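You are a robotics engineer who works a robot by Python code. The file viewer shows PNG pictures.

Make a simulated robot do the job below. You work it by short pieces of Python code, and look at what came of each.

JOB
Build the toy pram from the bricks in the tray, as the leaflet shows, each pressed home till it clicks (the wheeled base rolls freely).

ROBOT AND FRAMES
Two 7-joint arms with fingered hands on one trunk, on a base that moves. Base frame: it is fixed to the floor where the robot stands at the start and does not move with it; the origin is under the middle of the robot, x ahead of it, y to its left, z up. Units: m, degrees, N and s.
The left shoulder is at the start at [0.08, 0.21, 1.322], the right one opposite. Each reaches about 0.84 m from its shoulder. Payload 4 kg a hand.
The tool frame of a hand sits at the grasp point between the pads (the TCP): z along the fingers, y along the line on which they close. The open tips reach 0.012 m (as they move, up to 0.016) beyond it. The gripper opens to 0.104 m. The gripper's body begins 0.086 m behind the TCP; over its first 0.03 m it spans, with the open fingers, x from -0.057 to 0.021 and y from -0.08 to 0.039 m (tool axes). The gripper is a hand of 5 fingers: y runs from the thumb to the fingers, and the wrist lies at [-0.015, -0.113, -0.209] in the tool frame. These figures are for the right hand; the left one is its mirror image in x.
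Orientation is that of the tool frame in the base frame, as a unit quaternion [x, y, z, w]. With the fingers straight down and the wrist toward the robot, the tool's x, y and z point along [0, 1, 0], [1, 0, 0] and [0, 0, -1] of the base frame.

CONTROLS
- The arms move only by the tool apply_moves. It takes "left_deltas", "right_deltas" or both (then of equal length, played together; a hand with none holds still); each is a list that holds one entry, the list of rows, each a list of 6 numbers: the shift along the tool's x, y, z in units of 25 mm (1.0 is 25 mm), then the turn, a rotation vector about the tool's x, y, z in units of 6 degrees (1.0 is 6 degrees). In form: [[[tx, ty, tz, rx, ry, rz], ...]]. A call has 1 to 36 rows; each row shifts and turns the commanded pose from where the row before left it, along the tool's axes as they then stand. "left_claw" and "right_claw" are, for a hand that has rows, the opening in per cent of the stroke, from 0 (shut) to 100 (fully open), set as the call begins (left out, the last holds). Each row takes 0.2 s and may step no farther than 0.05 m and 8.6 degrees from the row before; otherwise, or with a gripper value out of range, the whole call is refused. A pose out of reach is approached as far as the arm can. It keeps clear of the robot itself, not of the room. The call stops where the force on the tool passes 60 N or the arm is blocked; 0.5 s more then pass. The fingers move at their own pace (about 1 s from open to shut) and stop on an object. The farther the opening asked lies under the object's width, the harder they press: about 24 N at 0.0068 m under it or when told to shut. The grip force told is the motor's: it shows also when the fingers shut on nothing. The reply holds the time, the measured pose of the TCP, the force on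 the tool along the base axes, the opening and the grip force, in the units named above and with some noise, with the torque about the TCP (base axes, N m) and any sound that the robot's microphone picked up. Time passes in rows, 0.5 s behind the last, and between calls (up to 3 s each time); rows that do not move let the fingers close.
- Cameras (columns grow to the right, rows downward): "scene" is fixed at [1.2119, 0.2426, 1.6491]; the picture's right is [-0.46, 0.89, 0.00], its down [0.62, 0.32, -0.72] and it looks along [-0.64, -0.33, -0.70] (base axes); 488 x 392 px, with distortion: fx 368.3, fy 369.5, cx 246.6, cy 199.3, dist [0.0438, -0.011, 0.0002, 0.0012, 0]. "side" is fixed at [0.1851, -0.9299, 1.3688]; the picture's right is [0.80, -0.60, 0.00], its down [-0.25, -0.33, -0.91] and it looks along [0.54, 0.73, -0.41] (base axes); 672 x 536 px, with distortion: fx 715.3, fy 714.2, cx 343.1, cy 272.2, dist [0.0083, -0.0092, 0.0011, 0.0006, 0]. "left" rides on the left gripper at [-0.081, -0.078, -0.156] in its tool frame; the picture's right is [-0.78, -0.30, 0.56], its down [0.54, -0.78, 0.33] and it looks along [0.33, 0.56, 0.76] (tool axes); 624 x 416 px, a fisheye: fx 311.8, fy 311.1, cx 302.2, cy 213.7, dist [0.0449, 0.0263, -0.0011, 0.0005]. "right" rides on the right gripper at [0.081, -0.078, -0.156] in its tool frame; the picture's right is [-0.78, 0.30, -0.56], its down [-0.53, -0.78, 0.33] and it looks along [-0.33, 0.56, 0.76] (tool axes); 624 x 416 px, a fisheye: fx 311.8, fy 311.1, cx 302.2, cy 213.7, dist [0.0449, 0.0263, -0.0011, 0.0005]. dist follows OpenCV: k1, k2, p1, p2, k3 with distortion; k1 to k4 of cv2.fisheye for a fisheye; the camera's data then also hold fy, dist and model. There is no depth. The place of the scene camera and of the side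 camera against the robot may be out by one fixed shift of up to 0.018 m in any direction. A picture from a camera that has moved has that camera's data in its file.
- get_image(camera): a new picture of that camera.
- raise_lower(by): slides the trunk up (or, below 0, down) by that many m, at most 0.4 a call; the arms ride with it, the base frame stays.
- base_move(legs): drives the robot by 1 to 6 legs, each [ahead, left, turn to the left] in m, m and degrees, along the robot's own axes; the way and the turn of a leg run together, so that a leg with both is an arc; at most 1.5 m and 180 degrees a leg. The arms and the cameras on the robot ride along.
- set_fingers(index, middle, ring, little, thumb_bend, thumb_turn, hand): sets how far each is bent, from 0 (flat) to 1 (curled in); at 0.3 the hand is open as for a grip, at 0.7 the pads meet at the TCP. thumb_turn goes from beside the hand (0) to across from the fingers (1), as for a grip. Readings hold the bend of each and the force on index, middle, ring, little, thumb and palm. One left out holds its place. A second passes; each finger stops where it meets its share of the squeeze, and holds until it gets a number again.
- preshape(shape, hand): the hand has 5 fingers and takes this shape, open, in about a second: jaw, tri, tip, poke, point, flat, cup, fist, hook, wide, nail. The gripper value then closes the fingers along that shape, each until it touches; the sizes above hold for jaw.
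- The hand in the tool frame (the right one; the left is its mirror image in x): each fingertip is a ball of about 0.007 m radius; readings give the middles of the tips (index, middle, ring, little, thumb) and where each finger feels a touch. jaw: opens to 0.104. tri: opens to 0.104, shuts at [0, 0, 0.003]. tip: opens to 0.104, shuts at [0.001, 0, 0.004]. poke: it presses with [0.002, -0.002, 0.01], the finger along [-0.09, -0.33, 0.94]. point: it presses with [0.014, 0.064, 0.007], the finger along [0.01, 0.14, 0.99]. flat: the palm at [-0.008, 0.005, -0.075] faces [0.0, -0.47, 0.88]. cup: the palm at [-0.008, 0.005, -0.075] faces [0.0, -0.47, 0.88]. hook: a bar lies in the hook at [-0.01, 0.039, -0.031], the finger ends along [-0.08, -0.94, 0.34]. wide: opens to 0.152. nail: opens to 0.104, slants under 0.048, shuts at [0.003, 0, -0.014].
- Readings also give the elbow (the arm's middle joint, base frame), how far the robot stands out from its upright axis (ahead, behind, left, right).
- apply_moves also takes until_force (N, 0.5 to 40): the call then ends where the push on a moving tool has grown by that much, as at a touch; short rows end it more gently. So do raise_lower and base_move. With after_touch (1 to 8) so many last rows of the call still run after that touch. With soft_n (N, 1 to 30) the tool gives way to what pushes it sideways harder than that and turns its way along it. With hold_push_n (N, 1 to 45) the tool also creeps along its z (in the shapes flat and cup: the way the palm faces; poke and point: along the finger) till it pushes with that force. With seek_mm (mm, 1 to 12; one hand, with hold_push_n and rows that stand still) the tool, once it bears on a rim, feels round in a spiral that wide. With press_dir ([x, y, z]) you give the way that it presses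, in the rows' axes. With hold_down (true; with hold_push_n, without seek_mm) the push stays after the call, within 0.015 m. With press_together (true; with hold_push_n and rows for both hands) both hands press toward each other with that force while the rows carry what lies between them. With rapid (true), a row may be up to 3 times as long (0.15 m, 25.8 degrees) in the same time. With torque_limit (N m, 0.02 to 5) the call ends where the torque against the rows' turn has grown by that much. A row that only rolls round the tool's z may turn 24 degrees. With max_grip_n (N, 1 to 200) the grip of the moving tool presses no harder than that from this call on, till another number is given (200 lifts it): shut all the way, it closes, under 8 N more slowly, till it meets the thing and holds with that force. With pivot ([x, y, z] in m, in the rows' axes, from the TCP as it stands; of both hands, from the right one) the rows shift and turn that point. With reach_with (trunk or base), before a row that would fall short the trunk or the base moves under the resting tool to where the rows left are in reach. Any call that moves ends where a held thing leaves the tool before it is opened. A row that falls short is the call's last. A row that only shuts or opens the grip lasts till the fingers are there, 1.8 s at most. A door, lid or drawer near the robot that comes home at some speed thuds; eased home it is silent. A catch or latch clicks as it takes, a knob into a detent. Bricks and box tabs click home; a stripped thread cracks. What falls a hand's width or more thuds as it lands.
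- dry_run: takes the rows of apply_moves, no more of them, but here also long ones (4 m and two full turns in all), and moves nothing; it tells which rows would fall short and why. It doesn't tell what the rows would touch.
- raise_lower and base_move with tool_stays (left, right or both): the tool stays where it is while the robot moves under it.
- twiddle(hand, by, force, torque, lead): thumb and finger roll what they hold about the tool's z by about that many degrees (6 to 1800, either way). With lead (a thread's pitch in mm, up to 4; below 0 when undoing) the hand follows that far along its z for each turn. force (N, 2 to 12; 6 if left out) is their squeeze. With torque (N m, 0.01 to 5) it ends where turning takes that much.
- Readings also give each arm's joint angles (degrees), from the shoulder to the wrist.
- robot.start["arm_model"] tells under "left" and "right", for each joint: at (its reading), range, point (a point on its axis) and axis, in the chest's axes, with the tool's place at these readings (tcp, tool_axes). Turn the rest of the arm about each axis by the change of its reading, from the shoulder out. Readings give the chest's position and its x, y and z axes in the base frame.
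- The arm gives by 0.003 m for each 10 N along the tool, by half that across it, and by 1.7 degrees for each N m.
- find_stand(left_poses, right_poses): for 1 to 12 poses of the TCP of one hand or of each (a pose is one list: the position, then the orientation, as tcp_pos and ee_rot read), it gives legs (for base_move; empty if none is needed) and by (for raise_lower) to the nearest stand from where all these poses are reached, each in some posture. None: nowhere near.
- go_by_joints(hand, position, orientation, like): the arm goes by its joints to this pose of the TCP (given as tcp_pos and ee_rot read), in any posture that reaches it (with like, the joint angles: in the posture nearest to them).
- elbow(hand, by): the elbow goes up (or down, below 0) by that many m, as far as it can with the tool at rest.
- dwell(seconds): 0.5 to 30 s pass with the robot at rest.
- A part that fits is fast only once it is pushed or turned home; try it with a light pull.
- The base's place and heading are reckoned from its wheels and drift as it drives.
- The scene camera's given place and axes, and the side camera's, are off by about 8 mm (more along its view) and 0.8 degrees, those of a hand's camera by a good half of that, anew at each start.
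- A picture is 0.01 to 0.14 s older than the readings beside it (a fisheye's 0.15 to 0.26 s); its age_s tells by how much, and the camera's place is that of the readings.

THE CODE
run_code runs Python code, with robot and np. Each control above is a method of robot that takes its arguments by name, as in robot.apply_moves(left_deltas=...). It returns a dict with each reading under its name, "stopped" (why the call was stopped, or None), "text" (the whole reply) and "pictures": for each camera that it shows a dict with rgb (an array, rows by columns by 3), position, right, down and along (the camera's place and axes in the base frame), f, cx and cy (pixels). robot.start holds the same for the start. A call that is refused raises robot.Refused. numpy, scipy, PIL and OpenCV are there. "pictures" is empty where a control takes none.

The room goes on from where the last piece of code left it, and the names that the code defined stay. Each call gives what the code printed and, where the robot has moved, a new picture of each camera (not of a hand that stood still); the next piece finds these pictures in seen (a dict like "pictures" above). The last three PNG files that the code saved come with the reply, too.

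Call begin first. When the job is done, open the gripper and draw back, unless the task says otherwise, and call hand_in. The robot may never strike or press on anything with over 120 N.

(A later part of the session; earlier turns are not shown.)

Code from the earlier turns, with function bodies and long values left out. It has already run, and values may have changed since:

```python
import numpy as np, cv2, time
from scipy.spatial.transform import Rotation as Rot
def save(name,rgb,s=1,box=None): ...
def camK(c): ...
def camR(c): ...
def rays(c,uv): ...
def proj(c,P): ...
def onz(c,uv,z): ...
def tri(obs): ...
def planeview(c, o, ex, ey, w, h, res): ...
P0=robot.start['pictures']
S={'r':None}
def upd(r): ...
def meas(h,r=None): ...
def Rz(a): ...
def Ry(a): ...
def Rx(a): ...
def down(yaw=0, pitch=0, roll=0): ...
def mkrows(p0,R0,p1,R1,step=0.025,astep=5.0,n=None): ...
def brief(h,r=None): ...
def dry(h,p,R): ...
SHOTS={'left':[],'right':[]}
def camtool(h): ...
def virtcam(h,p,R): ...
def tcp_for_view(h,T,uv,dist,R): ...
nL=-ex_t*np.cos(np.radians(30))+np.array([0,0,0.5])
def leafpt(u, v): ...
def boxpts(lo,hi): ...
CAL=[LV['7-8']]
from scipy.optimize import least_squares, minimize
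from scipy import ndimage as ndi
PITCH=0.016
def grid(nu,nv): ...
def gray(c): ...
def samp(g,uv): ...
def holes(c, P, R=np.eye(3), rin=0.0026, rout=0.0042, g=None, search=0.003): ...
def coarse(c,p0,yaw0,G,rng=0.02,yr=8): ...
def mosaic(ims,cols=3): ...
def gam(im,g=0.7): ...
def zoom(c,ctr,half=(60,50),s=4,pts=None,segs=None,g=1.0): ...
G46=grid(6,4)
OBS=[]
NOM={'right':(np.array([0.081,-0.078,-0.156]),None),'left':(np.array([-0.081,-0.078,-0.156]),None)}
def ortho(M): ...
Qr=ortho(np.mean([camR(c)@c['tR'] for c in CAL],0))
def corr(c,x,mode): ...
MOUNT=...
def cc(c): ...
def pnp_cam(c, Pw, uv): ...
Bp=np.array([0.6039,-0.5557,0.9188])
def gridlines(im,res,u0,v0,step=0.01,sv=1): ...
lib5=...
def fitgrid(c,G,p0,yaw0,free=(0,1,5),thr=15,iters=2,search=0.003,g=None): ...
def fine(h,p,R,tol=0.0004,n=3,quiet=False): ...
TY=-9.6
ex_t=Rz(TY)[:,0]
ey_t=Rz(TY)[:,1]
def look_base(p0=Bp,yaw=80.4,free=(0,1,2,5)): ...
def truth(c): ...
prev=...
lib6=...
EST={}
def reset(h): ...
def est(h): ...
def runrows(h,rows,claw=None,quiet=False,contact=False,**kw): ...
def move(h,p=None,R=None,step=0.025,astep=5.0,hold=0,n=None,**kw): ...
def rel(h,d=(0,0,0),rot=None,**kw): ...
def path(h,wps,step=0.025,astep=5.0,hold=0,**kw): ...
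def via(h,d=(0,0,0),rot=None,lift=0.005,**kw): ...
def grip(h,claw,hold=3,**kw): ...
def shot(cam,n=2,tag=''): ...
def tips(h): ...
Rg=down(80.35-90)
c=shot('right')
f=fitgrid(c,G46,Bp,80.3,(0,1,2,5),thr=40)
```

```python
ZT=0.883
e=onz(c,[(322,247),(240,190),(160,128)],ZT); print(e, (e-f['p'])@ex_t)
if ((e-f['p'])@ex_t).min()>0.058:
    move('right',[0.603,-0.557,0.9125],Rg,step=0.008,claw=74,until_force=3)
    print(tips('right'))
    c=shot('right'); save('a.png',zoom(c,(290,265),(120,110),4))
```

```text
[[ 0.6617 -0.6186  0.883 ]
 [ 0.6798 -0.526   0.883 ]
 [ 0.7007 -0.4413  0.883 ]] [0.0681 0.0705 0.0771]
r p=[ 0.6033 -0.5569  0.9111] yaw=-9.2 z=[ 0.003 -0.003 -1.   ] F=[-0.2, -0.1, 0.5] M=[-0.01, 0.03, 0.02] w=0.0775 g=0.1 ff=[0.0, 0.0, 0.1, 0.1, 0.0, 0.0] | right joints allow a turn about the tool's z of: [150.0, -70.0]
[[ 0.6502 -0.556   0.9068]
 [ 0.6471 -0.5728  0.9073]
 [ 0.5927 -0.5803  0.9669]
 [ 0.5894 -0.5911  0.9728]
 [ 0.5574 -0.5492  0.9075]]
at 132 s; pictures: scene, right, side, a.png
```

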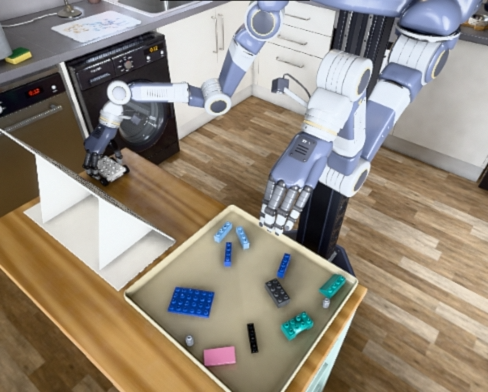

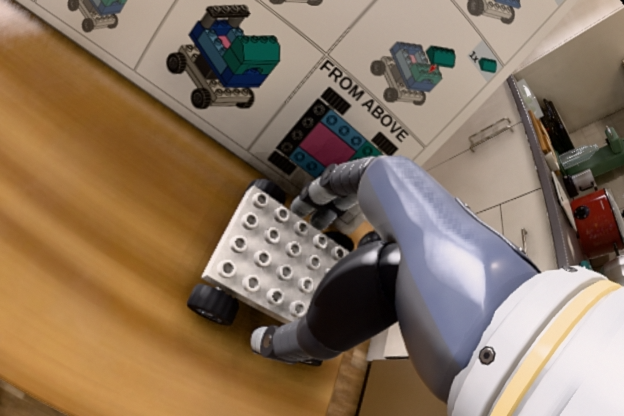

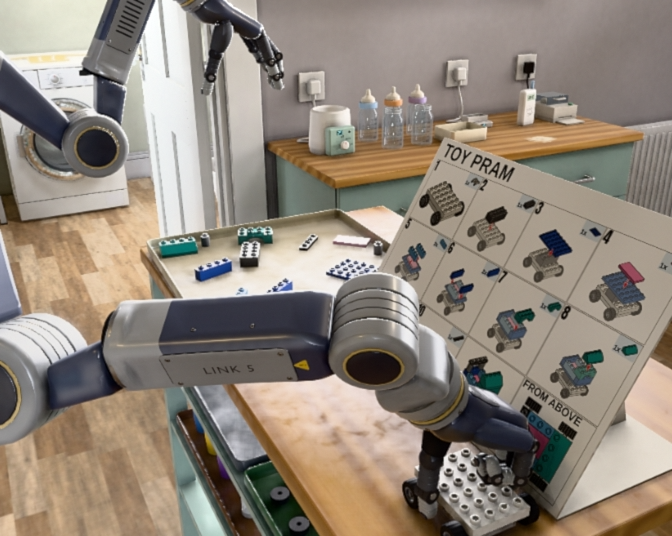

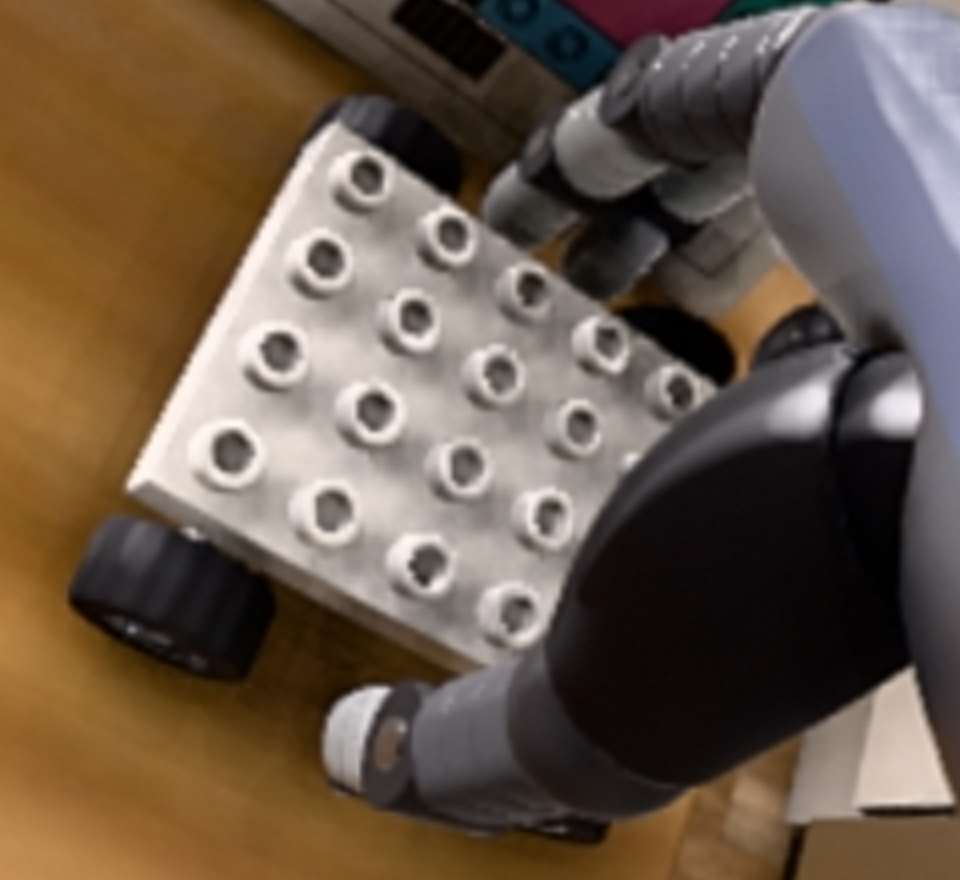

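```python
grip('right',45,max_grip_n=12)
print(tips('right'))
c=shot('right'); f=fitgrid(c,G46,f['p'],80.3,(0,1,2,3,4,5),thr=40); print(f['x'],f['n'],f['rms'])
if S['r']['right_grasp_force']>5 and 0.058<S['r']['right_width']<0.07:
    rel('right',(0,0,0.02),step=0.005)
    c=shot('right'); f=fitgrid(c,G46,f['p']+[0,0,0.02],80.3,(0,1,2,3,4,5),thr=40); print(f['x'],f['n'],f['rms'])
    print(c['tR'].T@(f['p']-c['tp']))
```

```text
r p=[ 0.6033 -0.5569  0.9111] yaw=-9.2 z=[ 0.003 -0.003 -1.   ] F=[0.1, 0.1, 0.1] M=[-0.02, 0.0, 0.01] w=0.0573 g=11.7 ff=[6.0, 5.6, 0.0, 0.0, 11.5, 0.1] | right joints allow a turn about the tool's z of: [150.0, -70.0]
[[ 0.6401 -0.5533  0.907 ]
 [ 0.6365 -0.57    0.9075]
 [ 0.5922 -0.5798  0.9739]
 [ 0.5903 -0.5914  0.9788]
 [ 0.5656 -0.5508  0.9086]]
[ 0.6013 -0.5568  0.9182 -0.5337 -0.7114 80.6421] 16 0.14307773515499378
at 134 s; pictures: scene, right, side
```

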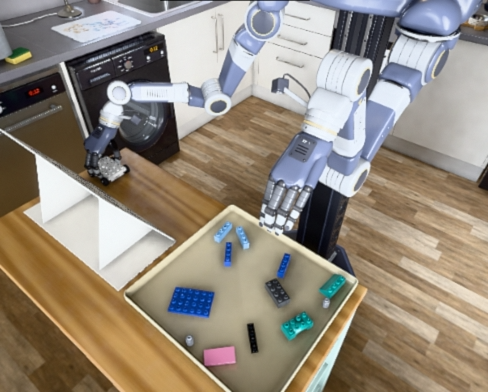

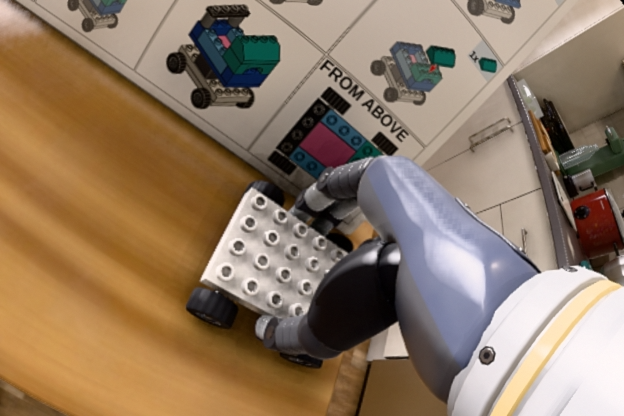

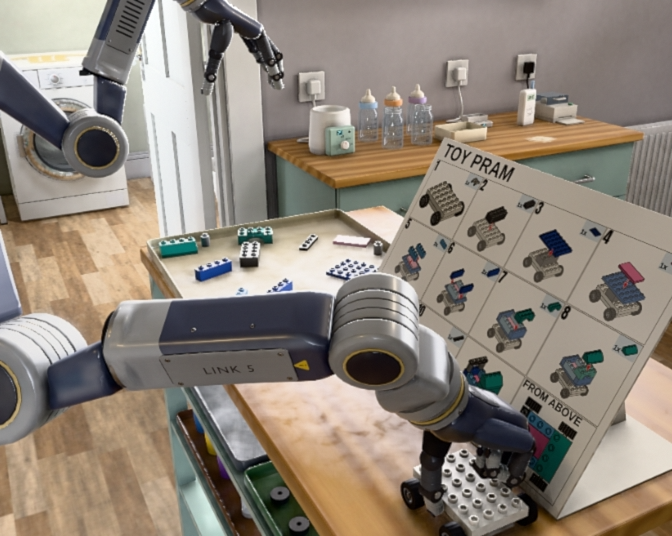

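```python
rel('right',(0,0,0.015),step=0.005)
c=shot('right'); f=fitgrid(c,G46,f['p']+[0,0,0.015],80.5,(0,1,2,3,4,5),thr=40); print(f['x'],f['n'],f['rms'])
off=c['tR'].T@(f['p']-c['tp']); print(off)
WP=0.66*ex_t-0.17*ey_t; print(WP)
if f['n']>10 and f['p'][2]>0.928:
    move('right',np.r_[WP[:2],0.93],down(TY),step=0.015)
    c=shot('right'); f=fitgrid(c,G46,c['tp']+c['tR']@off,80.5,(0,1,2,3,4,5),thr=40); print(f['x'],f['n'],f['rms'])
    print(S['r']['right_elbow'])
```

```text
r p=[ 0.6034 -0.5569  0.9259] yaw=-9.2 z=[ 0.003 -0.003 -1.   ] F=[0.5, -1.1, -0.8] M=[-0.02, 0.0, 0.02] w=0.057 g=11.4 ff=[6.0, 5.5, 0.0, 0.0, 11.6, 0.0] | right joints allow a turn about the tool's z of: [150.0, -70.0]
[ 0.6014 -0.5571  0.9327 -0.5894 -1.7607 80.5901] 16 0.20630655507919973
[-0.0004 -0.0017 -0.006 ]
[ 0.6224 -0.2777 -0.    ]
r p=[ 0.6228 -0.2755  0.9301] yaw=-9.2 z=[ 0.002 -0.006 -1.   ] F=[-0.2, 0.5, -0.7] M=[-0.01, -0.01, -0.03] w=0.057 g=11.8 ff=[6.0, 6.2, 0.0, 0.0, 12.1, 0.1] | right joints allow a turn about the tool's z of: [90.0, -200.0]
[ 0.6207 -0.2772  0.9362 -0.4958 -1.2055 81.1817] 17 0.15617506843409995
[0.229, -0.2259, 1.0209]
at 140 s; pictures: scene, right, side
```

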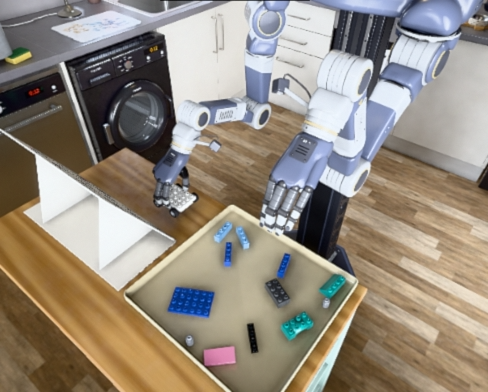

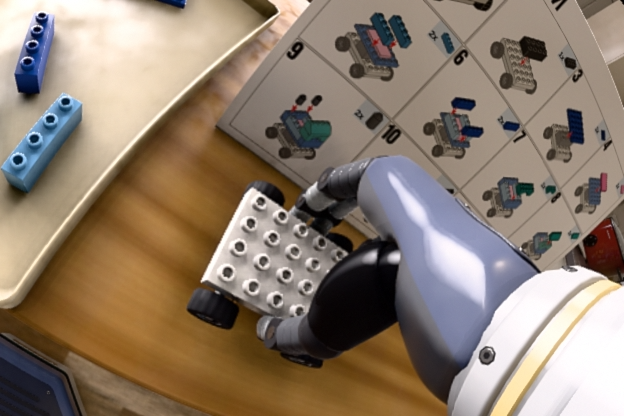

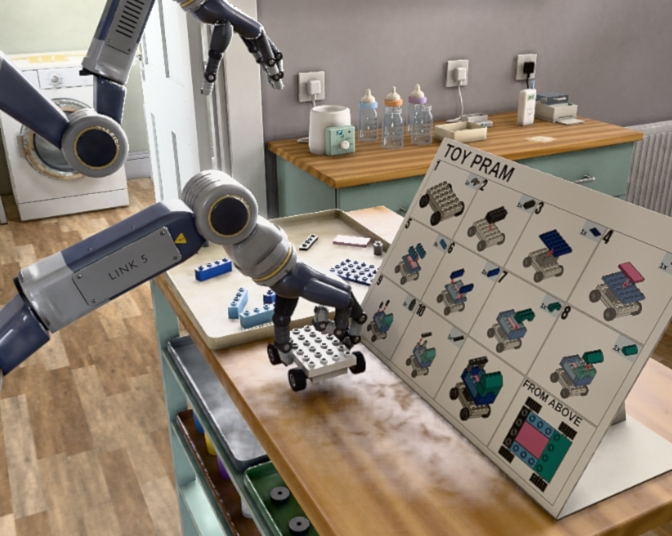

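```python
move('right',np.r_[WP[:2],0.917],down(TY),step=0.005)
rel('right',(0,0,-0.008),step=0.001,until_force=2)
grip('right',76)
rel('right',(0,0,0.05),step=0.01)
c=shot('right'); s,p,yw=coarse(c,np.r_[WP[:2],0.9185],80.5,G46,rng=0.007,yr=3)
f=fitgrid(c,G46,p,yw,(0,1,2,5),thr=40); print(f['x'],f['n'],f['rms'])
```

```text
r p=[ 0.6232 -0.2778  0.9173] yaw=-9.7 z=[ 0.001 -0.004 -1.   ] F=[0.0, 0.8, -0.7] M=[0.02, -0.01, 0.01] w=0.0568 g=11.9 ff=[5.8, 5.9, 0.0, 0.0, 11.6, 0.0] | right joints allow a turn about the tool's z of: [90.0, -200.0]
r p=[ 0.622  -0.2787  0.9113] yaw=-9.7 z=[-0.    -0.006 -1.   ] F=[0.7, -0.9, 0.1] M=[0.01, 0.03, -0.02] w=0.0587 g=11.7 ff=[5.9, 6.3, 0.0, 0.0, 11.7, 0.0] STOP:stopped in row 8 (right hand): the force on the tool changed by as much as was asked; the commanded pose now lies on the row's line, as far along as the tool got | right joints allow a turn about the tool's z of: [90.0, -200.0] / stopped in row 8 (right hand): the force on the tool changed by as much as was asked; the commanded pose now lies on the row's line, as far along as the tool got
r p=[ 0.6221 -0.2787  0.9111] yaw=-9.7 z=[-0.    -0.006 -1.   ] F=[-0.1, -0.5, 0.1] M=[0.02, -0.06, 0.02] w=0.0805 g=0.1 ff=[0.1, 0.0, 0.1, 0.0, 0.0, 0.0] | right joints allow a turn about the tool's z of: [90.0, -200.0]
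r p=[ 0.6227 -0.2783  0.9601] yaw=-9.7 z=[ 0.003 -0.003 -1.   ] F=[-0.6, 0.0, -0.1] M=[0.0, -0.01, 0.01] w=0.0806 g=0.1 ff=[0.0, 0.1, 0.1, 0.0, 0.0, 0.1] | right joints allow a turn about the tool's z of: [80.0, -200.0]
[ 0.6206 -0.278   0.9175  0.      0.     80.5817] 22 0.27346341040164274
at 148 s; pictures: scene, right, side
```

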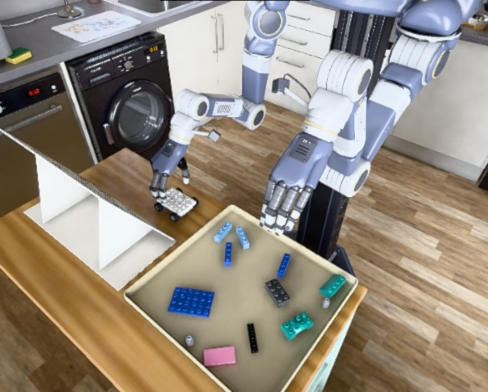

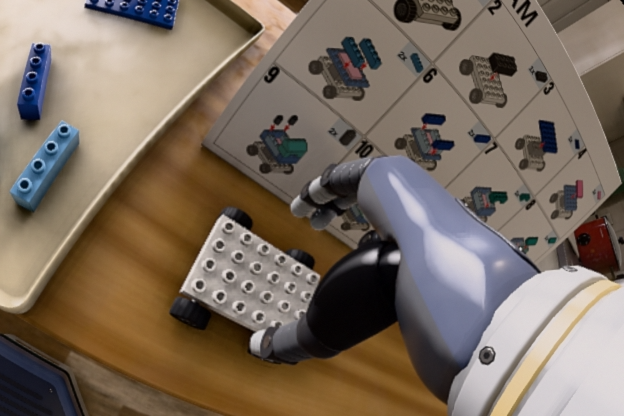

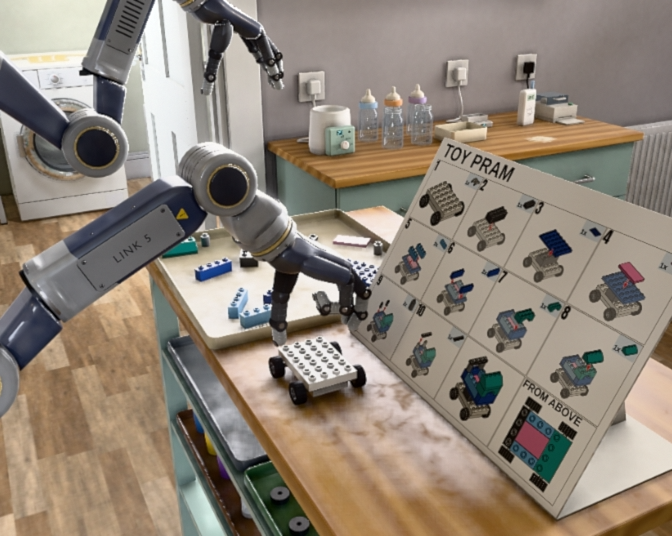

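```python
PR={'p':f['p'].copy(),'yaw':f['x'][5]}
ZS=0.918
def virtcam(h,p,R):
    t,Q=MOUNT[h] if h in MOUNT else camtool(h); c=dict(P0[h]); c['position']=np.array(p)+R@t
    c['right'],c['down'],c['along']=Q@R.T; return c
def dry(h,p,R):
    p0,R0=est(h)
    return robot.dry_run(**{h+'_deltas':[mkrows(p0,R0,np.array(p,float),R,0.045,8)]})['text'].split('\n')[0]
tri_box=boxpts([-0.058,-0.068,-0.129],[0.024,0.074,0.011])
CAL2=[]
grip('right',100,quiet=True)
for yaw,pitch,roll,uv,dist in [(-35,0,0,(230,250),0.24),(-10,0,0,(240,270),0.225),(20,0,0,(230,250),0.24),(50,0,0,(200,200),0.26),(80,0,0,(240,270),0.225),(80,15,0,(200,150),0.28),(105,0,0,(220,250),0.24),(60,0,18,(220,250),0.25),(30,0,-18,(220,250),0.25),(10,20,0,(200,300),0.24)]:
    Rr=down(yaw,pitch,roll); p=tcp_for_view('right',PR['p'],uv,dist,Rr)
    pts=p+tri_box@Rr.T
    if pts[:,2].min()<0.94: p[2]+=0.94-pts[:,2].min(); pts=p+tri_box@Rr.T
    cl=((pts-np.array([0.7007,-0.4413,0.883]))@nL).min()
    t=dry('right',p,Rr)
    if not t.startswith('every') or cl<0.015: print('skip',yaw,p,cl,t[:150]); continue
    move('right',p,Rr,step=0.02,quiet=True)
    for k in range(2): via('right',quiet=True)
    c=shot('right',2,'cal'); s,p_,yw=coarse(c,PR['p'],PR['yaw'],G46,rng=0.005,yr=1.5)
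    ff=fitgrid(c,G46,p_,yw,(0,1,2,5),thr=40); c['fit']=ff; CAL2.append(c)
    print(yaw,p,ff['x'],ff['n'],round(ff['rms'],2),S['r']['right_elbow'],c['joints'])
save('a.png',mosaic([c['rgb'] for c in CAL2],4),0.6)
```

```text
-35 [ 0.5938 -0.2935  0.9761] [ 0.6211 -0.2767  0.9186  0.      0.     80.4386] 24 0.24 [0.2393, -0.2299, 1.0224] [35.4, 7.9, -39.8, 113.2, -12.9, -86.7, 27.7]
-10 [ 0.6193 -0.2962  0.963 ] [ 0.6219 -0.2774  0.9173  0.      0.     80.3893] 24 0.28 [0.2465, -0.2455, 1.0249] [40.6, 11.0, -36.2, 107.3, 8.1, -79.2, -1.3]
20 [ 0.6179 -0.3088  0.9761] [ 0.6202 -0.278   0.9186  0.      0.     80.3554] 24 0.18 [0.264, -0.2801, 1.0356] [48.3, 20.0, -35.3, 100.5, 35.0, -86.0, -33.9]
50 [ 0.6441 -0.3532  0.9895] [ 0.6209 -0.2783  0.92    0.      0.     80.2573] 24 0.19 [0.3177, -0.3605, 1.0828] [46.9, 40.1, -35.0, 76.7, 57.5, -94.6, -62.9]
80 [ 0.6387 -0.2793  0.963 ] [ 0.6211 -0.2791  0.9189  0.      0.     80.4186] 24 0.13 [0.344, -0.3512, 1.0866] [38.5, 41.7, -39.9, 70.2, 63.7, -100.3, -82.0]
skip 80 [ 0.6922 -0.3903  0.9682] -0.00658870648371538 every row is in reach
105 [ 0.6564 -0.2787  0.9788] [ 0.6215 -0.2794  0.9186  0.      0.     80.2416] 24 0.14 [0.4006, -0.3661, 1.1361] [29.8, 54.5, -43.3, 53.1, 70.5, -108.3, -103.0]
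60 [ 0.6595 -0.3162  0.9743] [ 0.6207 -0.278   0.92    0.      0.     80.289 ] 24 0.15 [0.379, -0.3668, 1.1232] [34.5, 51.8, -34.5, 50.1, 67.2, -101.1, -66.4]
30 [ 0.6134 -0.2929  0.9945] [ 0.6218 -0.2789  0.9181  0.      0.     80.2638] 24 0.22 [0.2454, -0.2596, 1.0258] [51.8, 14.1, -45.0, 111.7, 24.1, -82.6, -44.8]
10 [ 0.628  -0.3063  0.9952] [ 0.6222 -0.2778  0.918   0.      0.     80.3632] 24 0.23 [0.2173, -0.2107, 1.0251] [57.6, 4.3, -35.5, 109.0, 39.0, -67.9, -40.9]
at 192 s; pictures: scene, right, side, a.png
```

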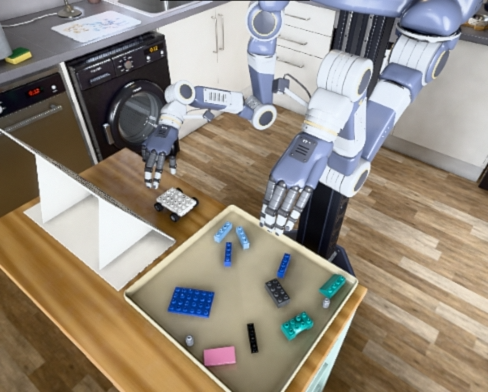

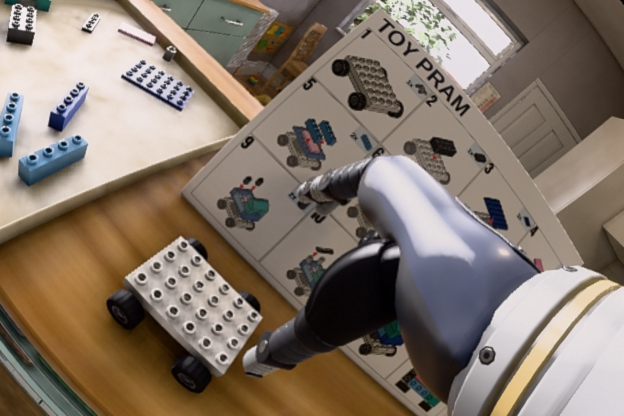

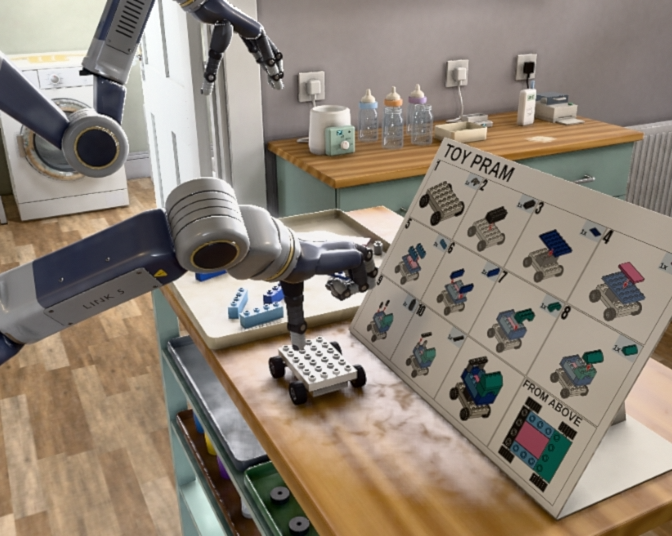

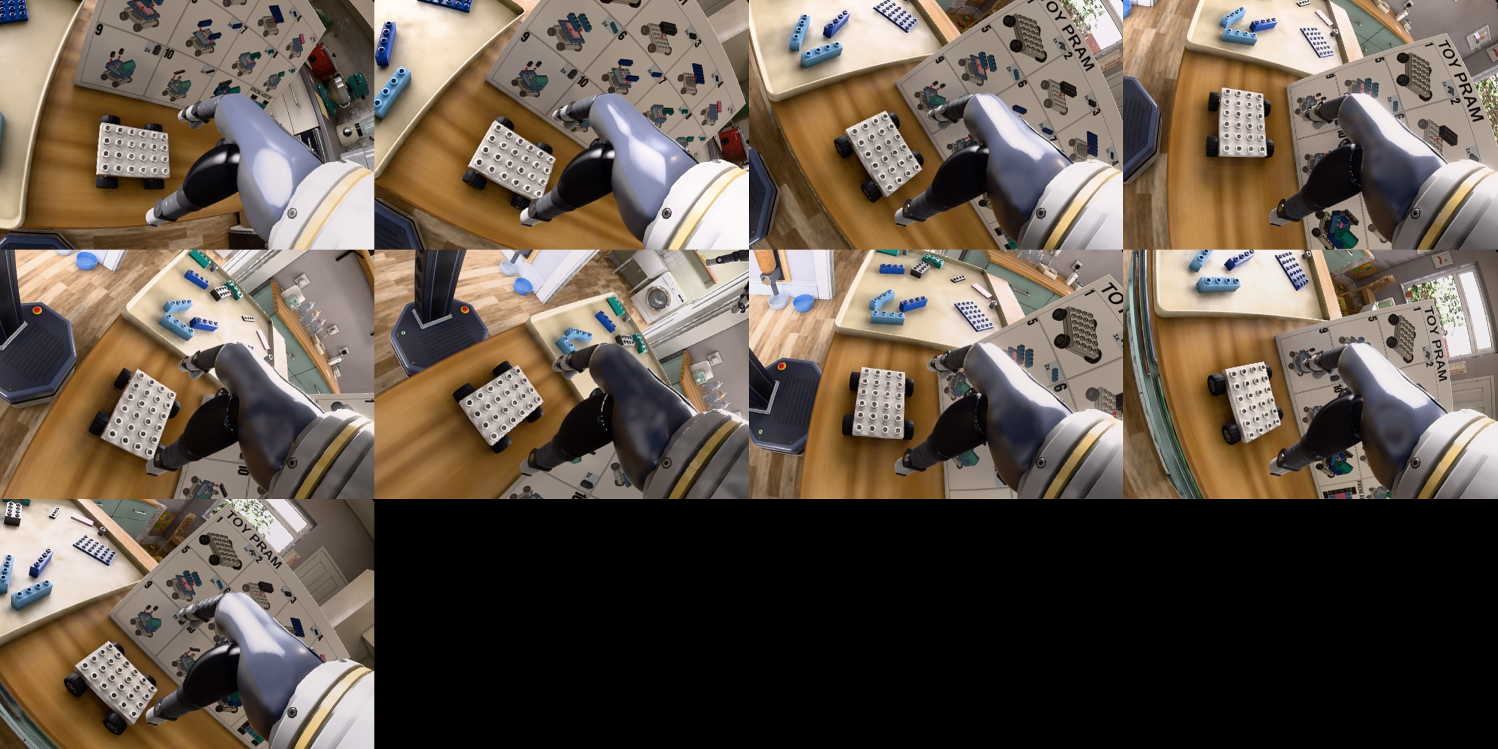

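```python
def handeye(h,sets,t0,Q0):
    # sets: list of (list of (c,uv,ok,sigp,sigr), p0, yaw0)
    views=[(k,v) for k,s in enumerate(sets) for v in s[0]]
    ns=len(sets); nv=len(views)
    def res(x):
        t=t0+x[:3]*1e-3; Q=Rot.from_rotvec(np.radians(x[3:6])).as_matrix()@Q0; out=[]
        for i,(k,(c,uv,ok,sp,sr)) in enumerate(views):
            b=x[6+4*k:10+4*k]; P=G46[ok]@Rz(sets[k][2]+b[3]).T+sets[k][1]+b[:3]*1e-3
            e=x[6+4*ns+6*i:12+4*ns+6*i]
            tR=Rot.from_rotvec(np.radians(e[3:])).as_matrix()@c['tR']; tp=c['tp']+e[:3]*1e-3
            d=dict(c); d['position']=tp+tR@t; d['right'],d['down'],d['along']=Q@tR.T
            out+=[(proj(d,P)-uv[ok]).ravel()/0.15,e[:3]/sp,e[3:]/sr]
        out+=[x[:3]/5,x[3:6]/0.5]
        return np.concatenate(out)
    o=least_squares(res,np.zeros(6+4*ns+6*nv)); x=o.x
    sd=np.sqrt(np.diag(np.linalg.inv(o.jac.T@o.jac)))
    print('dt',x[:3],'drot',x[3:6],'sd',sd[:6]); 
    for k in range(ns): print('set',k,sets[k][1]+x[6+4*k:9+4*k]*1e-3,sets[k][2]+x[9+4*k],sd[6+4*k:10+4*k])
    E=x[6+4*ns:].reshape(-1,6); print('view errs rms',np.sqrt((E**2).mean(0)))
    return (t0+x[:3]*1e-3,Rot.from_rotvec(np.radians(x[3:6])).as_matrix()@Q0),E
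s1=([(c,uv,s>15,0.8,0.15) for c,(uv,s) in zip(CAL,OBS)],Bp,80.4)
s2=([(c,c['fit']['uv'],c['fit']['ok'],0.5,0.1) for c in CAL2],PR['p'],80.4)
M,E=handeye('right',[s1,s2],NOM['right'][0],Qr)
print(E[9:].round(2)); print(MOUNT['right'][0],M[0]); MOUNT['right']=M
```

```text
dt [-2.9409  1.4293 -4.3338] drot [0.2128 0.0034 0.444 ] sd [0.3979 0.3333 0.7675 0.0965 0.07   0.1093]
set 0 [ 0.6045 -0.5562  0.9205] 80.52648470067723 [0.3825 0.3759 0.7958 0.1477]
set 1 [ 0.6219 -0.2781  0.9209] 80.51011157739488 [0.2521 0.2569 0.7703 0.1493]
view errs rms [0.4664 0.4112 0.7369 0.0536 0.1137 0.072 ]
[[ 0.53 -0.39 -0.08 -0.09  0.03 -0.07]
 [-0.69 -0.14  0.77 -0.07  0.11 -0.07]
 [ 0.64  0.1  -0.02  0.06  0.02 -0.06]
 [-0.1  -0.13 -0.17 -0.02  0.01  0.05]
 [ 0.11 -0.03 -0.43  0.07  0.05 -0.05]
 [ 0.15  0.25  0.09  0.04  0.06  0.14]
 [-0.31 -0.31 -0.46 -0.02  0.05 -0.  ]
 [-0.24  0.21  0.13  0.02  0.08  0.06]
 [-0.11  0.44  0.17 -0.01  0.06  0.01]]
[ 0.0769 -0.0793 -0.1575] [ 0.0781 -0.0766 -0.1603]
at 192 s; pictures: none, as the robot has not moved
```

```python
ZS=0.9205; PR={'p':np.array([0.6219,-0.2781,ZS]),'yaw':80.5}
reset('left')
print(dry('left',[0.60,0.42,1.12],down(-20,10)))
move('left',[0.60,0.42,1.12],down(-20,10))
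print(S['r']['left_elbow'],S['r']['left_joint angles'])
SV=[]
for p,yaw in [((0.66,-0.14,1.02),10),((0.72,0.02,1.02),20),((0.84,-0.05,1.02),20),((0.70,0.10,1.02),40)]:
    t=dry('right',p,down(yaw)); 
    if not t.startswith('every'): print(p,t); continue
    move('right',p,down(yaw)); via('right',quiet=True); SV.append(shot('right',3,'tray')); print(S['r']['right_elbow'])
save('a.png',mosaic([c['rgb'] for c in SV],2),1.2)
```

```text
every row is in reach
l p=[0.6004 0.4202 1.121 ] yaw=-19.9 z=[ 0.164 -0.06  -0.985] F=[-0.1, 0.4, -0.4] M=[0.01, 0.06, 0.01] w=0.1037 g=0.1 ff=[0.0, 0.0, 0.0, 0.0, 0.0, 0.0] | left joints allow a turn about the tool's z of: [50.0, -270.0]
[0.5983, 0.2216, 1.3351] [15.2, 92.7, 95.0, 108.4, -54.9, -115.9, -126.8]
r p=[ 0.6603 -0.1388  1.0182] yaw=9.8 z=[ 0.    -0.006 -1.   ] F=[-0.2, 0.5, 0.5] M=[0.0, -0.01, 0.0] w=0.1036 g=0.1 ff=[0.0, 0.0, 0.0, 0.0, 0.0, 0.0] | right joints allow a turn about the tool's z of: [60.0, -190.0]
[0.3343, -0.2916, 1.0546]
r p=[0.7194 0.02   1.0212] yaw=20.0 z=[-0.003  0.007 -1.   ] F=[0.4, 0.4, 0.5] M=[-0.02, -0.01, 0.01] w=0.1036 g=0.0 ff=[0.0, 0.0, 0.1, 0.0, 0.1, 0.0] | right joints allow a turn about the tool's z of: [110.0, -110.0]
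[0.4352, -0.2438, 1.1051]
r p=[ 0.8394 -0.0512  1.0201] yaw=20.0 z=[-0.001 -0.002 -1.   ] F=[0.6, -0.6, -0.3] M=[-0.03, -0.01, -0.02] w=0.1036 g=0.0 ff=[0.0, 0.0, 0.0, 0.1, 0.0, 0.0] | right joints allow a turn about the tool's z of: [80.0, -50.0]
[0.4762, -0.2396, 1.1616]
r p=[0.7002 0.0994 1.0185] yaw=39.8 z=[ 0.004 -0.006 -1.   ] F=[-0.2, 0.1, -0.7] M=[0.01, 0.05, 0.02] w=0.1036 g=0.0 ff=[0.0, 0.1, 0.0, 0.0, 0.0, 0.0] | right joints allow a turn about the tool's z of: [110.0, -80.0]
[0.4544, -0.2134, 1.1219]
at 212 s; pictures: scene, right, left, side, a.png
```

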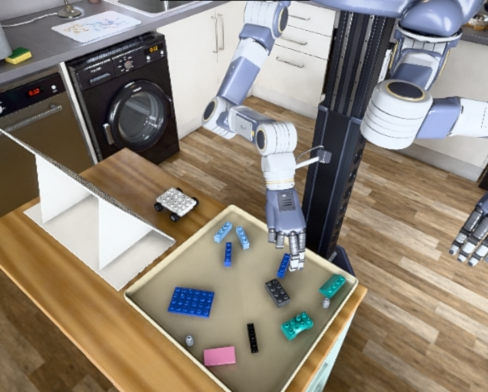

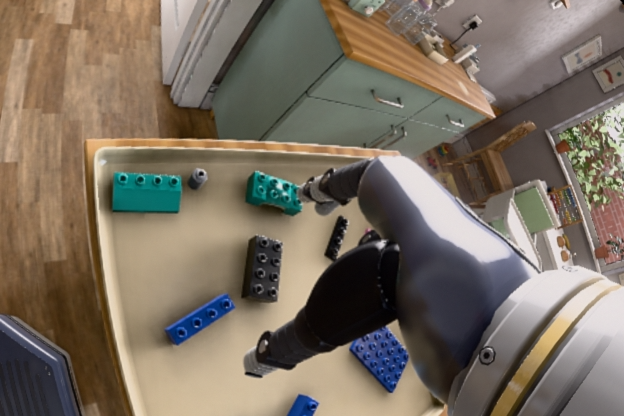

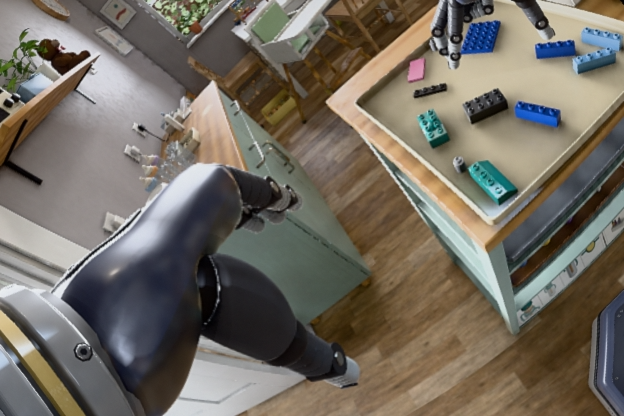

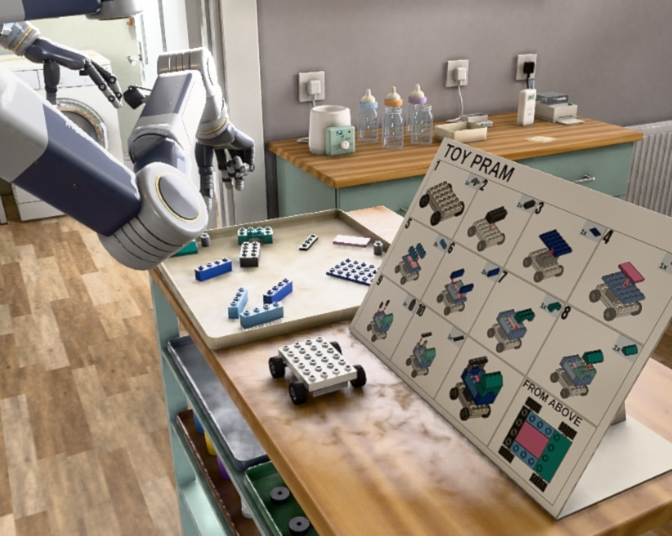

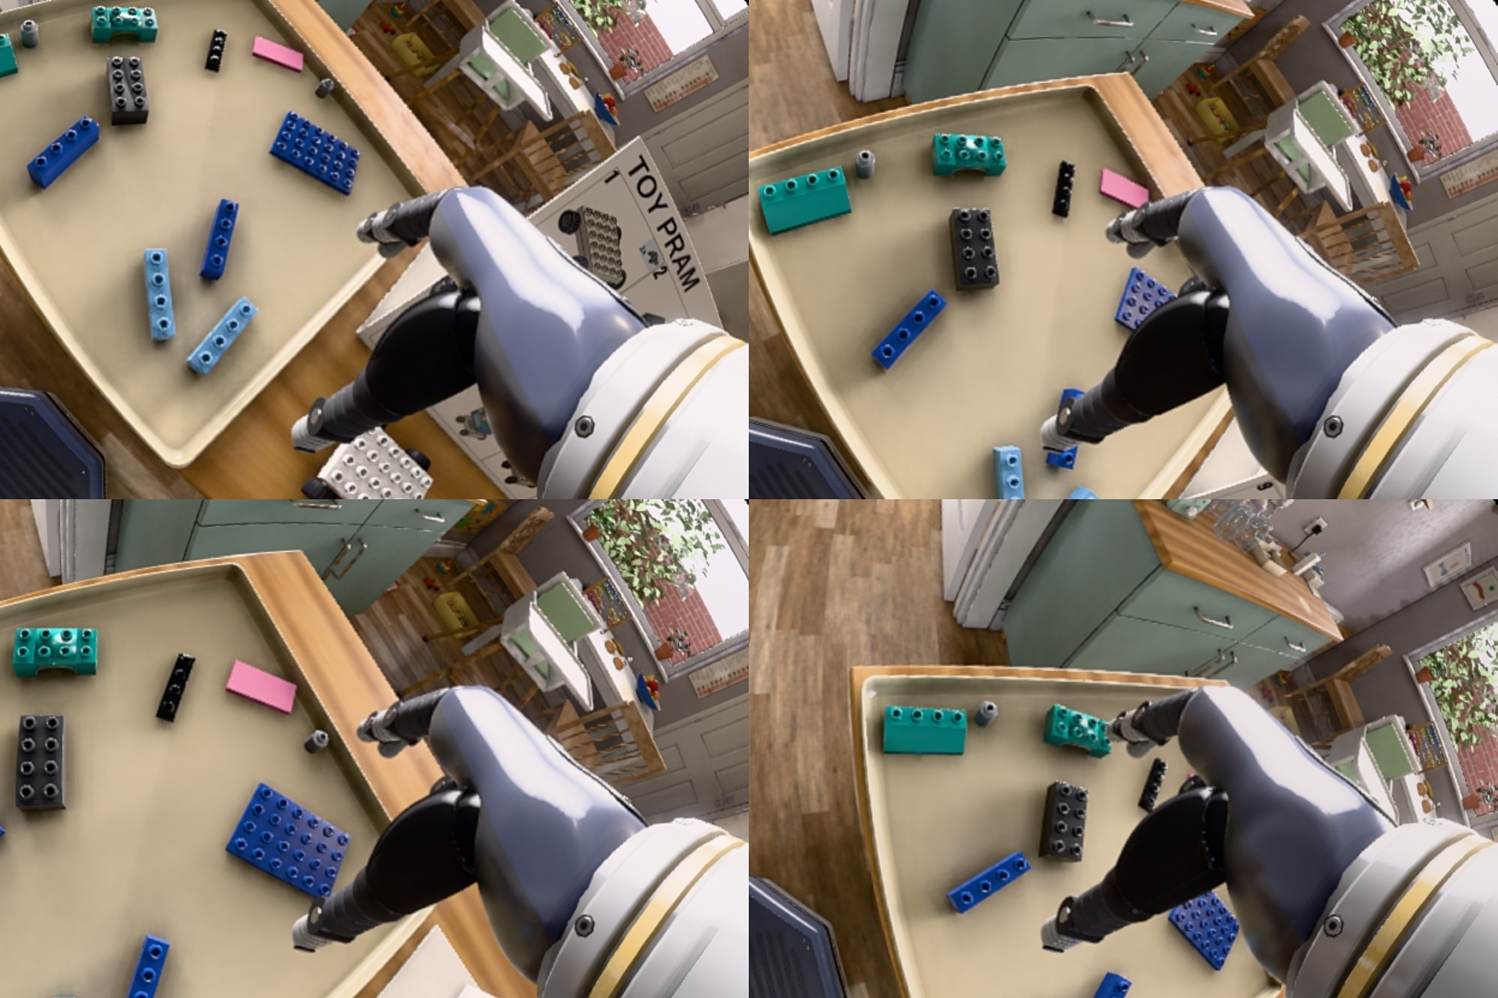

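```python
lib7 = r'''
SH=0.0044; SR=0.0047; HR=0.0028; GAP=0.0001
class Part:
    # local frame: origin at the middle of the underside, x along the length, z up
    def __init__(s,name,nx,ny,h,studs=True,prof=None,rnd=False,arch=False):
        s.name=name; s.nx=nx; s.ny=ny; s.h=h; s.solids=[]; s.E=[]; s.cyl=[]; s.rnd=rnd
        a=nx*PITCH/2-GAP; b=ny*PITCH/2-GAP; s.a=a; s.b=b
        G=grid(nx,ny)
        if studs is False: G=G[:0]
        elif studs is not True: G=G[studs(G)]
        s.studs=G+[0,0,h+SH]
        if rnd:
            s.cyl.append((np.zeros(2),rnd,0,h))
        else:
            prof=np.array(prof if prof is not None else [(-b,0),(b,0),(b,h),(-b,h)],float)
            N=[];D=[];m=len(prof)
            for i in range(m):
                q0,q1=prof[i],prof[(i+1)%m]; t=(q1-q0)/np.linalg.norm(q1-q0); n=np.array([0,t[1],-t[0]])
                N.append(n); D.append(n[1:]@q0)
            for i in range(m):
                q0,q1=prof[i],prof[(i+1)%m]
                for sg in (-1,1): s.E.append((np.r_[sg*a,q0],np.r_[sg*a,q1],N[i],np.array([sg,0,0.])))
                if arch and abs(q0[1])<1e-6:
                    s.E.append((np.r_[-a,q0],np.r_[-0.0165,q0],N[i],N[i-1])); s.E.append((np.r_[0.0165,q0],np.r_[a,q0],N[i],N[i-1]))
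                else: s.E.append((np.r_[-a,q0],np.r_[a,q0],N[i],N[i-1]))
            s.solids.append((np.array(N+[[1,0,0],[-1,0,0]],float),np.array(D+[a,a])))
        for g in G: s.cyl.append((g[:2],SR,h,h+SH))
    def samples(s,eye,ds=0.0015,use_holes=True):
        P=[];T=[];K=[];ID=[];k=0
        for p0,p1,n1,n2 in s.E:
            k+=1; v=eye-(p0+p1)/2; v/=np.linalg.norm(v); f1,f2=n1@v,n2@v
            if max(f1,f2)<0.02: continue
            L=np.linalg.norm(p1-p0); t=(p1-p0)/L
            u=np.arange(0.0012,L-0.001,ds)
            if len(u)==0: continue
            P.append(p0+u[:,None]*t); T.append(np.tile(t,(len(u),1))); K+=[0 if min(f1,f2)<0.02 else 1]*len(u); ID+=[k]*len(u)
        def circ(c,r,z,kind,n,sel=None):
            th=np.arange(n)*2*np.pi/n; e=np.c_[np.cos(th),np.sin(th),0*th]
            if sel is not None: e=e[sel(e)]
            P.append(np.r_[c,z]+r*e); T.append(np.c_[-e[:,1],e[:,0],e[:,2]]); K.extend([kind]*len(e)); ID.extend([100+len(P)]*len(e))
        if s.rnd:
            r=s.rnd; d=np.linalg.norm(eye[:2]); ed=np.r_[eye[:2]/d,0]
            circ((0,0),r,0,0,32,lambda e:e@ed>r/d+0.1); circ((0,0),r,s.h,0,32,lambda e:e@ed<r/d); circ((0,0),r,s.h,1,32,lambda e:e@ed>=r/d)
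            for sg in (-1,1):
                e=ed*(r/d)+sg*np.sqrt(1-(r/d)**2)*np.array([-ed[1],ed[0],0]); u=np.arange(0.001,s.h,ds*0.6)
                P.append(r*e+u[:,None]*np.array([0,0,1.])); T.append(np.tile([0,0,1.],(len(u),1))); K+=[0]*len(u); ID+=[50+sg]*len(u)
        if use_holes:
            for g in s.studs:
                if eye[2]>g[2]: circ(g[:2],HR,g[2],2,10)
        return np.concatenate(P),np.concatenate(T),np.array(K),np.array(ID)
    def blocks(s,eye,P,eps=0.0004):
        # which of the points P (local) are hidden from eye by this part
        d=eye-P; L=np.linalg.norm(d,axis=1); d=d/L[:,None]; out=np.zeros(len(P),bool)
        for N,D in s.solids:
            den=d@N.T; num=(D-eps*0.5)-P@N.T
            with np.errstate(divide='ignore',invalid='ignore'): t=num/den
            tin=np.where(den<0,t,-np.inf).max(1); tout=np.where(den>0,t,np.inf).min(1)
            out|=(np.maximum(tin,eps)<np.minimum(tout,L))
        for c,r,z0,z1 in s.cyl:
            rr=r+0.0004 if r<0.006 else r-eps
            o=P[:,:2]-c; A=(d[:,:2]**2).sum(1)+1e-12; B=(o*d[:,:2]).sum(1); C=(o**2).sum(1)-rr*rr; q=B*B-A*C
            sq=np.sqrt(np.maximum(q,0)); t0=(-B-sq)/A; t1=(-B+sq)/A
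            ta=(z0-P[:,2])/d[:,2]; tb=(z1-0.0002-P[:,2])/d[:,2]
            out|=(q>0)&(np.maximum(np.maximum(t0,np.minimum(ta,tb)),eps)<np.minimum(t1,np.maximum(ta,tb)))
        return out
def capsule_block(eye,P,a,b,r):
    out=np.zeros(len(P),bool); d=eye-P; L=np.linalg.norm(d,axis=1); d=d/L[:,None]
    for q in np.linspace(a,b,max(2,int(np.linalg.norm(b-a)/0.003))):
        t=np.clip(((q-P)*d).sum(1),0,L); out|=np.linalg.norm(P+t[:,None]*d-q,axis=1)<r
    return out
def visible(c,items,k,caps=(),**kw):
    part,p,R=items[k]; eye=c['position']
    P,T,K,ID=part.samples(R.T@(eye-p),**kw); W=P@R.T+p; ok=np.ones(len(P),bool)
    for pt,pp,RR in items: ok&=~pt.blocks(RR.T@(eye-pp),(W-pp)@RR)
    for a,b,r in caps: ok&=~capsule_block(eye,W,a,b,r)
    uv=proj(c,W); H,Wd=c['rgb'].shape[:2]
    ok&=(uv[:,0]>4)&(uv[:,1]>4)&(uv[:,0]<Wd-5)&(uv[:,1]<H-5)
    return P[ok],T[ok],K[ok],ID[ok]
def prep(c):
    if '_f' not in c:
        im=c['rgb'].astype(np.float32); c['_f']=[ndi.spline_filter(im[...,i],3) for i in range(3)]
    return c['_f']
def search(c,W,Tw,K,rng):
    uv=proj(c,W); t=proj(c,W+Tw*1e-4)-uv; t/=np.linalg.norm(t,axis=1)[:,None]; n=np.c_[t[:,1],-t[:,0]]
    st=0.25; s=np.arange(-rng-0.75,rng+0.76,st); F=prep(c); I=0
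    for o in (-1,0,1):
        q=uv[:,None]+n[:,None]*s[None,:,None]+(t*np.where(K==2,0.4,1.0)[:,None]*o)[:,None]
        I=I+np.stack([ndi.map_coordinates(f,[q[...,1],q[...,0]],order=3,prefilter=False,mode='nearest') for f in F],-1)/3
    D=I[:,4:]-I[:,:-4]; ss=s[2:-2]; g=np.linalg.norm(D,axis=2)/np.sqrt(3)
    # holes: dark inside; n points inward for circles run anticlockwise from above
    g=np.where((K==2)[:,None],np.maximum(-D.mean(2),0),g)
    pk=np.zeros_like(g,bool); pk[:,1:-1]=(g[:,1:-1]>g[:,:-2])&(g[:,1:-1]>=g[:,2:])
    sc=np.where(pk,g*np.exp(-0.5*(ss/(0.7*rng))**2),0); j=np.clip(sc.argmax(1),1,len(ss)-2); i=np.arange(len(j))
    a,b,cc_=g[i,j-1],g[i,j],g[i,j+1]; dj=np.clip(0.5*(a-cc_)/np.minimum(a-2*b+cc_,-1e-6),-1,1)
    off=ss[j]+dj*st; w=np.where(sc.max(1)>0,np.clip((b-3)/15,0,1),0)
    return uv+n*off[:,None],n,w
def rv(x): return Rot.from_rotvec(np.radians(x)).as_matrix()
def fitpart(cams,part,p,R,sig=(5,5,5,5,5,5),others=(),caps=(),rngs=(4,2.5,1.5,1.2),wk=(1,0.6,0.6),ctr=None,**kw):
    # sig: prior sd of shift (mm) and turn (deg), base axes
    p0=np.array(p,float); R0=R; x=np.zeros(6); sig=np.maximum(np.array(sig,float),1e-3)
    pose=lambda x:(p0+x[:3]*1e-3,rv(x[3:])@R0)
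    for rng in rngs:
        p,R=pose(x); M=[]
        for c in cams:
            P,T,K,ID=visible(c,[(part,p,R)]+list(others),0,list(caps)+list(c.get('caps',[])),**kw)
            if len(P)==0: continue
            q,n,w=search(c,P@R.T+p,T@R.T,K,rng); M.append((c,P,q,n,w*np.array(wk)[K],K))
        def raw(x):
            p,R=pose(x); return np.concatenate([((proj(c,P@R.T+p)-q)*n).sum(1) for c,P,q,n,w,K in M])
        w0=np.concatenate([m[4] for m in M])
        for it in range(5):
            e=raw(x); w=w0/(1+(e/(0.25*rng+0.1))**2)
            J=np.stack([(raw(x+np.eye(6)[i]*0.01)-e)/0.01 for i in range(6)],1)
            A=J.T@(J*w[:,None])/0.6**2+np.diag(1/sig**2); x=x-np.linalg.solve(A,J.T@(w*e)/0.6**2+x/sig**2)
    p,R=pose(x); e=raw(x)
    return dict(p=p,R=R,x=x,sd=np.sqrt(np.diag(np.linalg.inv(A))),rms=float(np.sqrt((w*e*e).sum()/w.sum())),inl=float((w0*(abs(e)<0.6)).sum()/w0.sum()),n=len(e),M=M,yaw=float(np.degrees(np.arctan2(R[1,0],R[0,0]))))
def show(c,items,ctr=None,half=(70,60),s=5,caps=(),g=0.8,which=None,cols=None):
    if ctr is None: ctr=proj(c,items[0][1]+items[0][2]@[0,0,items[0][0].h/2])[0]
    im=zoom(c,ctr,half,s,g=g); x0=int(round(ctr[0]-half[0])); y0=int(round(ctr[1]-half[1]))
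    for k in (range(len(items)) if which is None else which):
        P,T,K,ID=visible(c,items,k,list(caps)+list(c.get('caps',[])))
        if len(P)==0: continue
        for q in proj(c,P@items[k][2].T+items[k][1]):
            cv2.circle(im,(int(round(((q[0]-x0+0.5)*s-0.5)*8)),int(round(((q[1]-y0+0.5)*s-0.5)*8))),7,(255,40,0) if k==0 else (0,255,0),-1,cv2.LINE_AA,3)
    return im
def pf(f,name=''):
    z=f['R'][:,2]
    print(name,'p',f['p'].round(4),'yaw %.2f'%f['yaw'],'tilt',np.degrees(z[:2]).round(2),'sd',f['sd'].round(2),'rms %.2f inl %.2f n %d'%(f['rms'],f['inl'],f['n']))
'''
open('lib7.py','w').write(lib7); exec(lib7)
ims=[]
for c in SV:
    im=planeview(c,[1.02,0.30,0.905],[0,-1,0],[-1,0,0],0.48,0.48,0.00065); im=np.ascontiguousarray(im)
    for k in np.arange(0.55,1.02,0.05): y=int((1.02-k)/0.00065); cv2.line(im,(0,y),(740,y),(255,255,255),1); cv2.putText(im,'%.2f'%k,(2,y-2),0,0.4,(255,0,0),1)
    for k in np.arange(-0.15,0.3,0.05): x=int((0.30-k)/0.00065); cv2.line(im,(x,0),(x,740),(255,255,255),1); cv2.putText(im,'%.2f'%k,(x+2,12),0,0.4,(255,0,0),1)
    ims.append(im)
save('a.png',mosaic(ims,2))
```

```text
at 212 s; pictures: a.png
```

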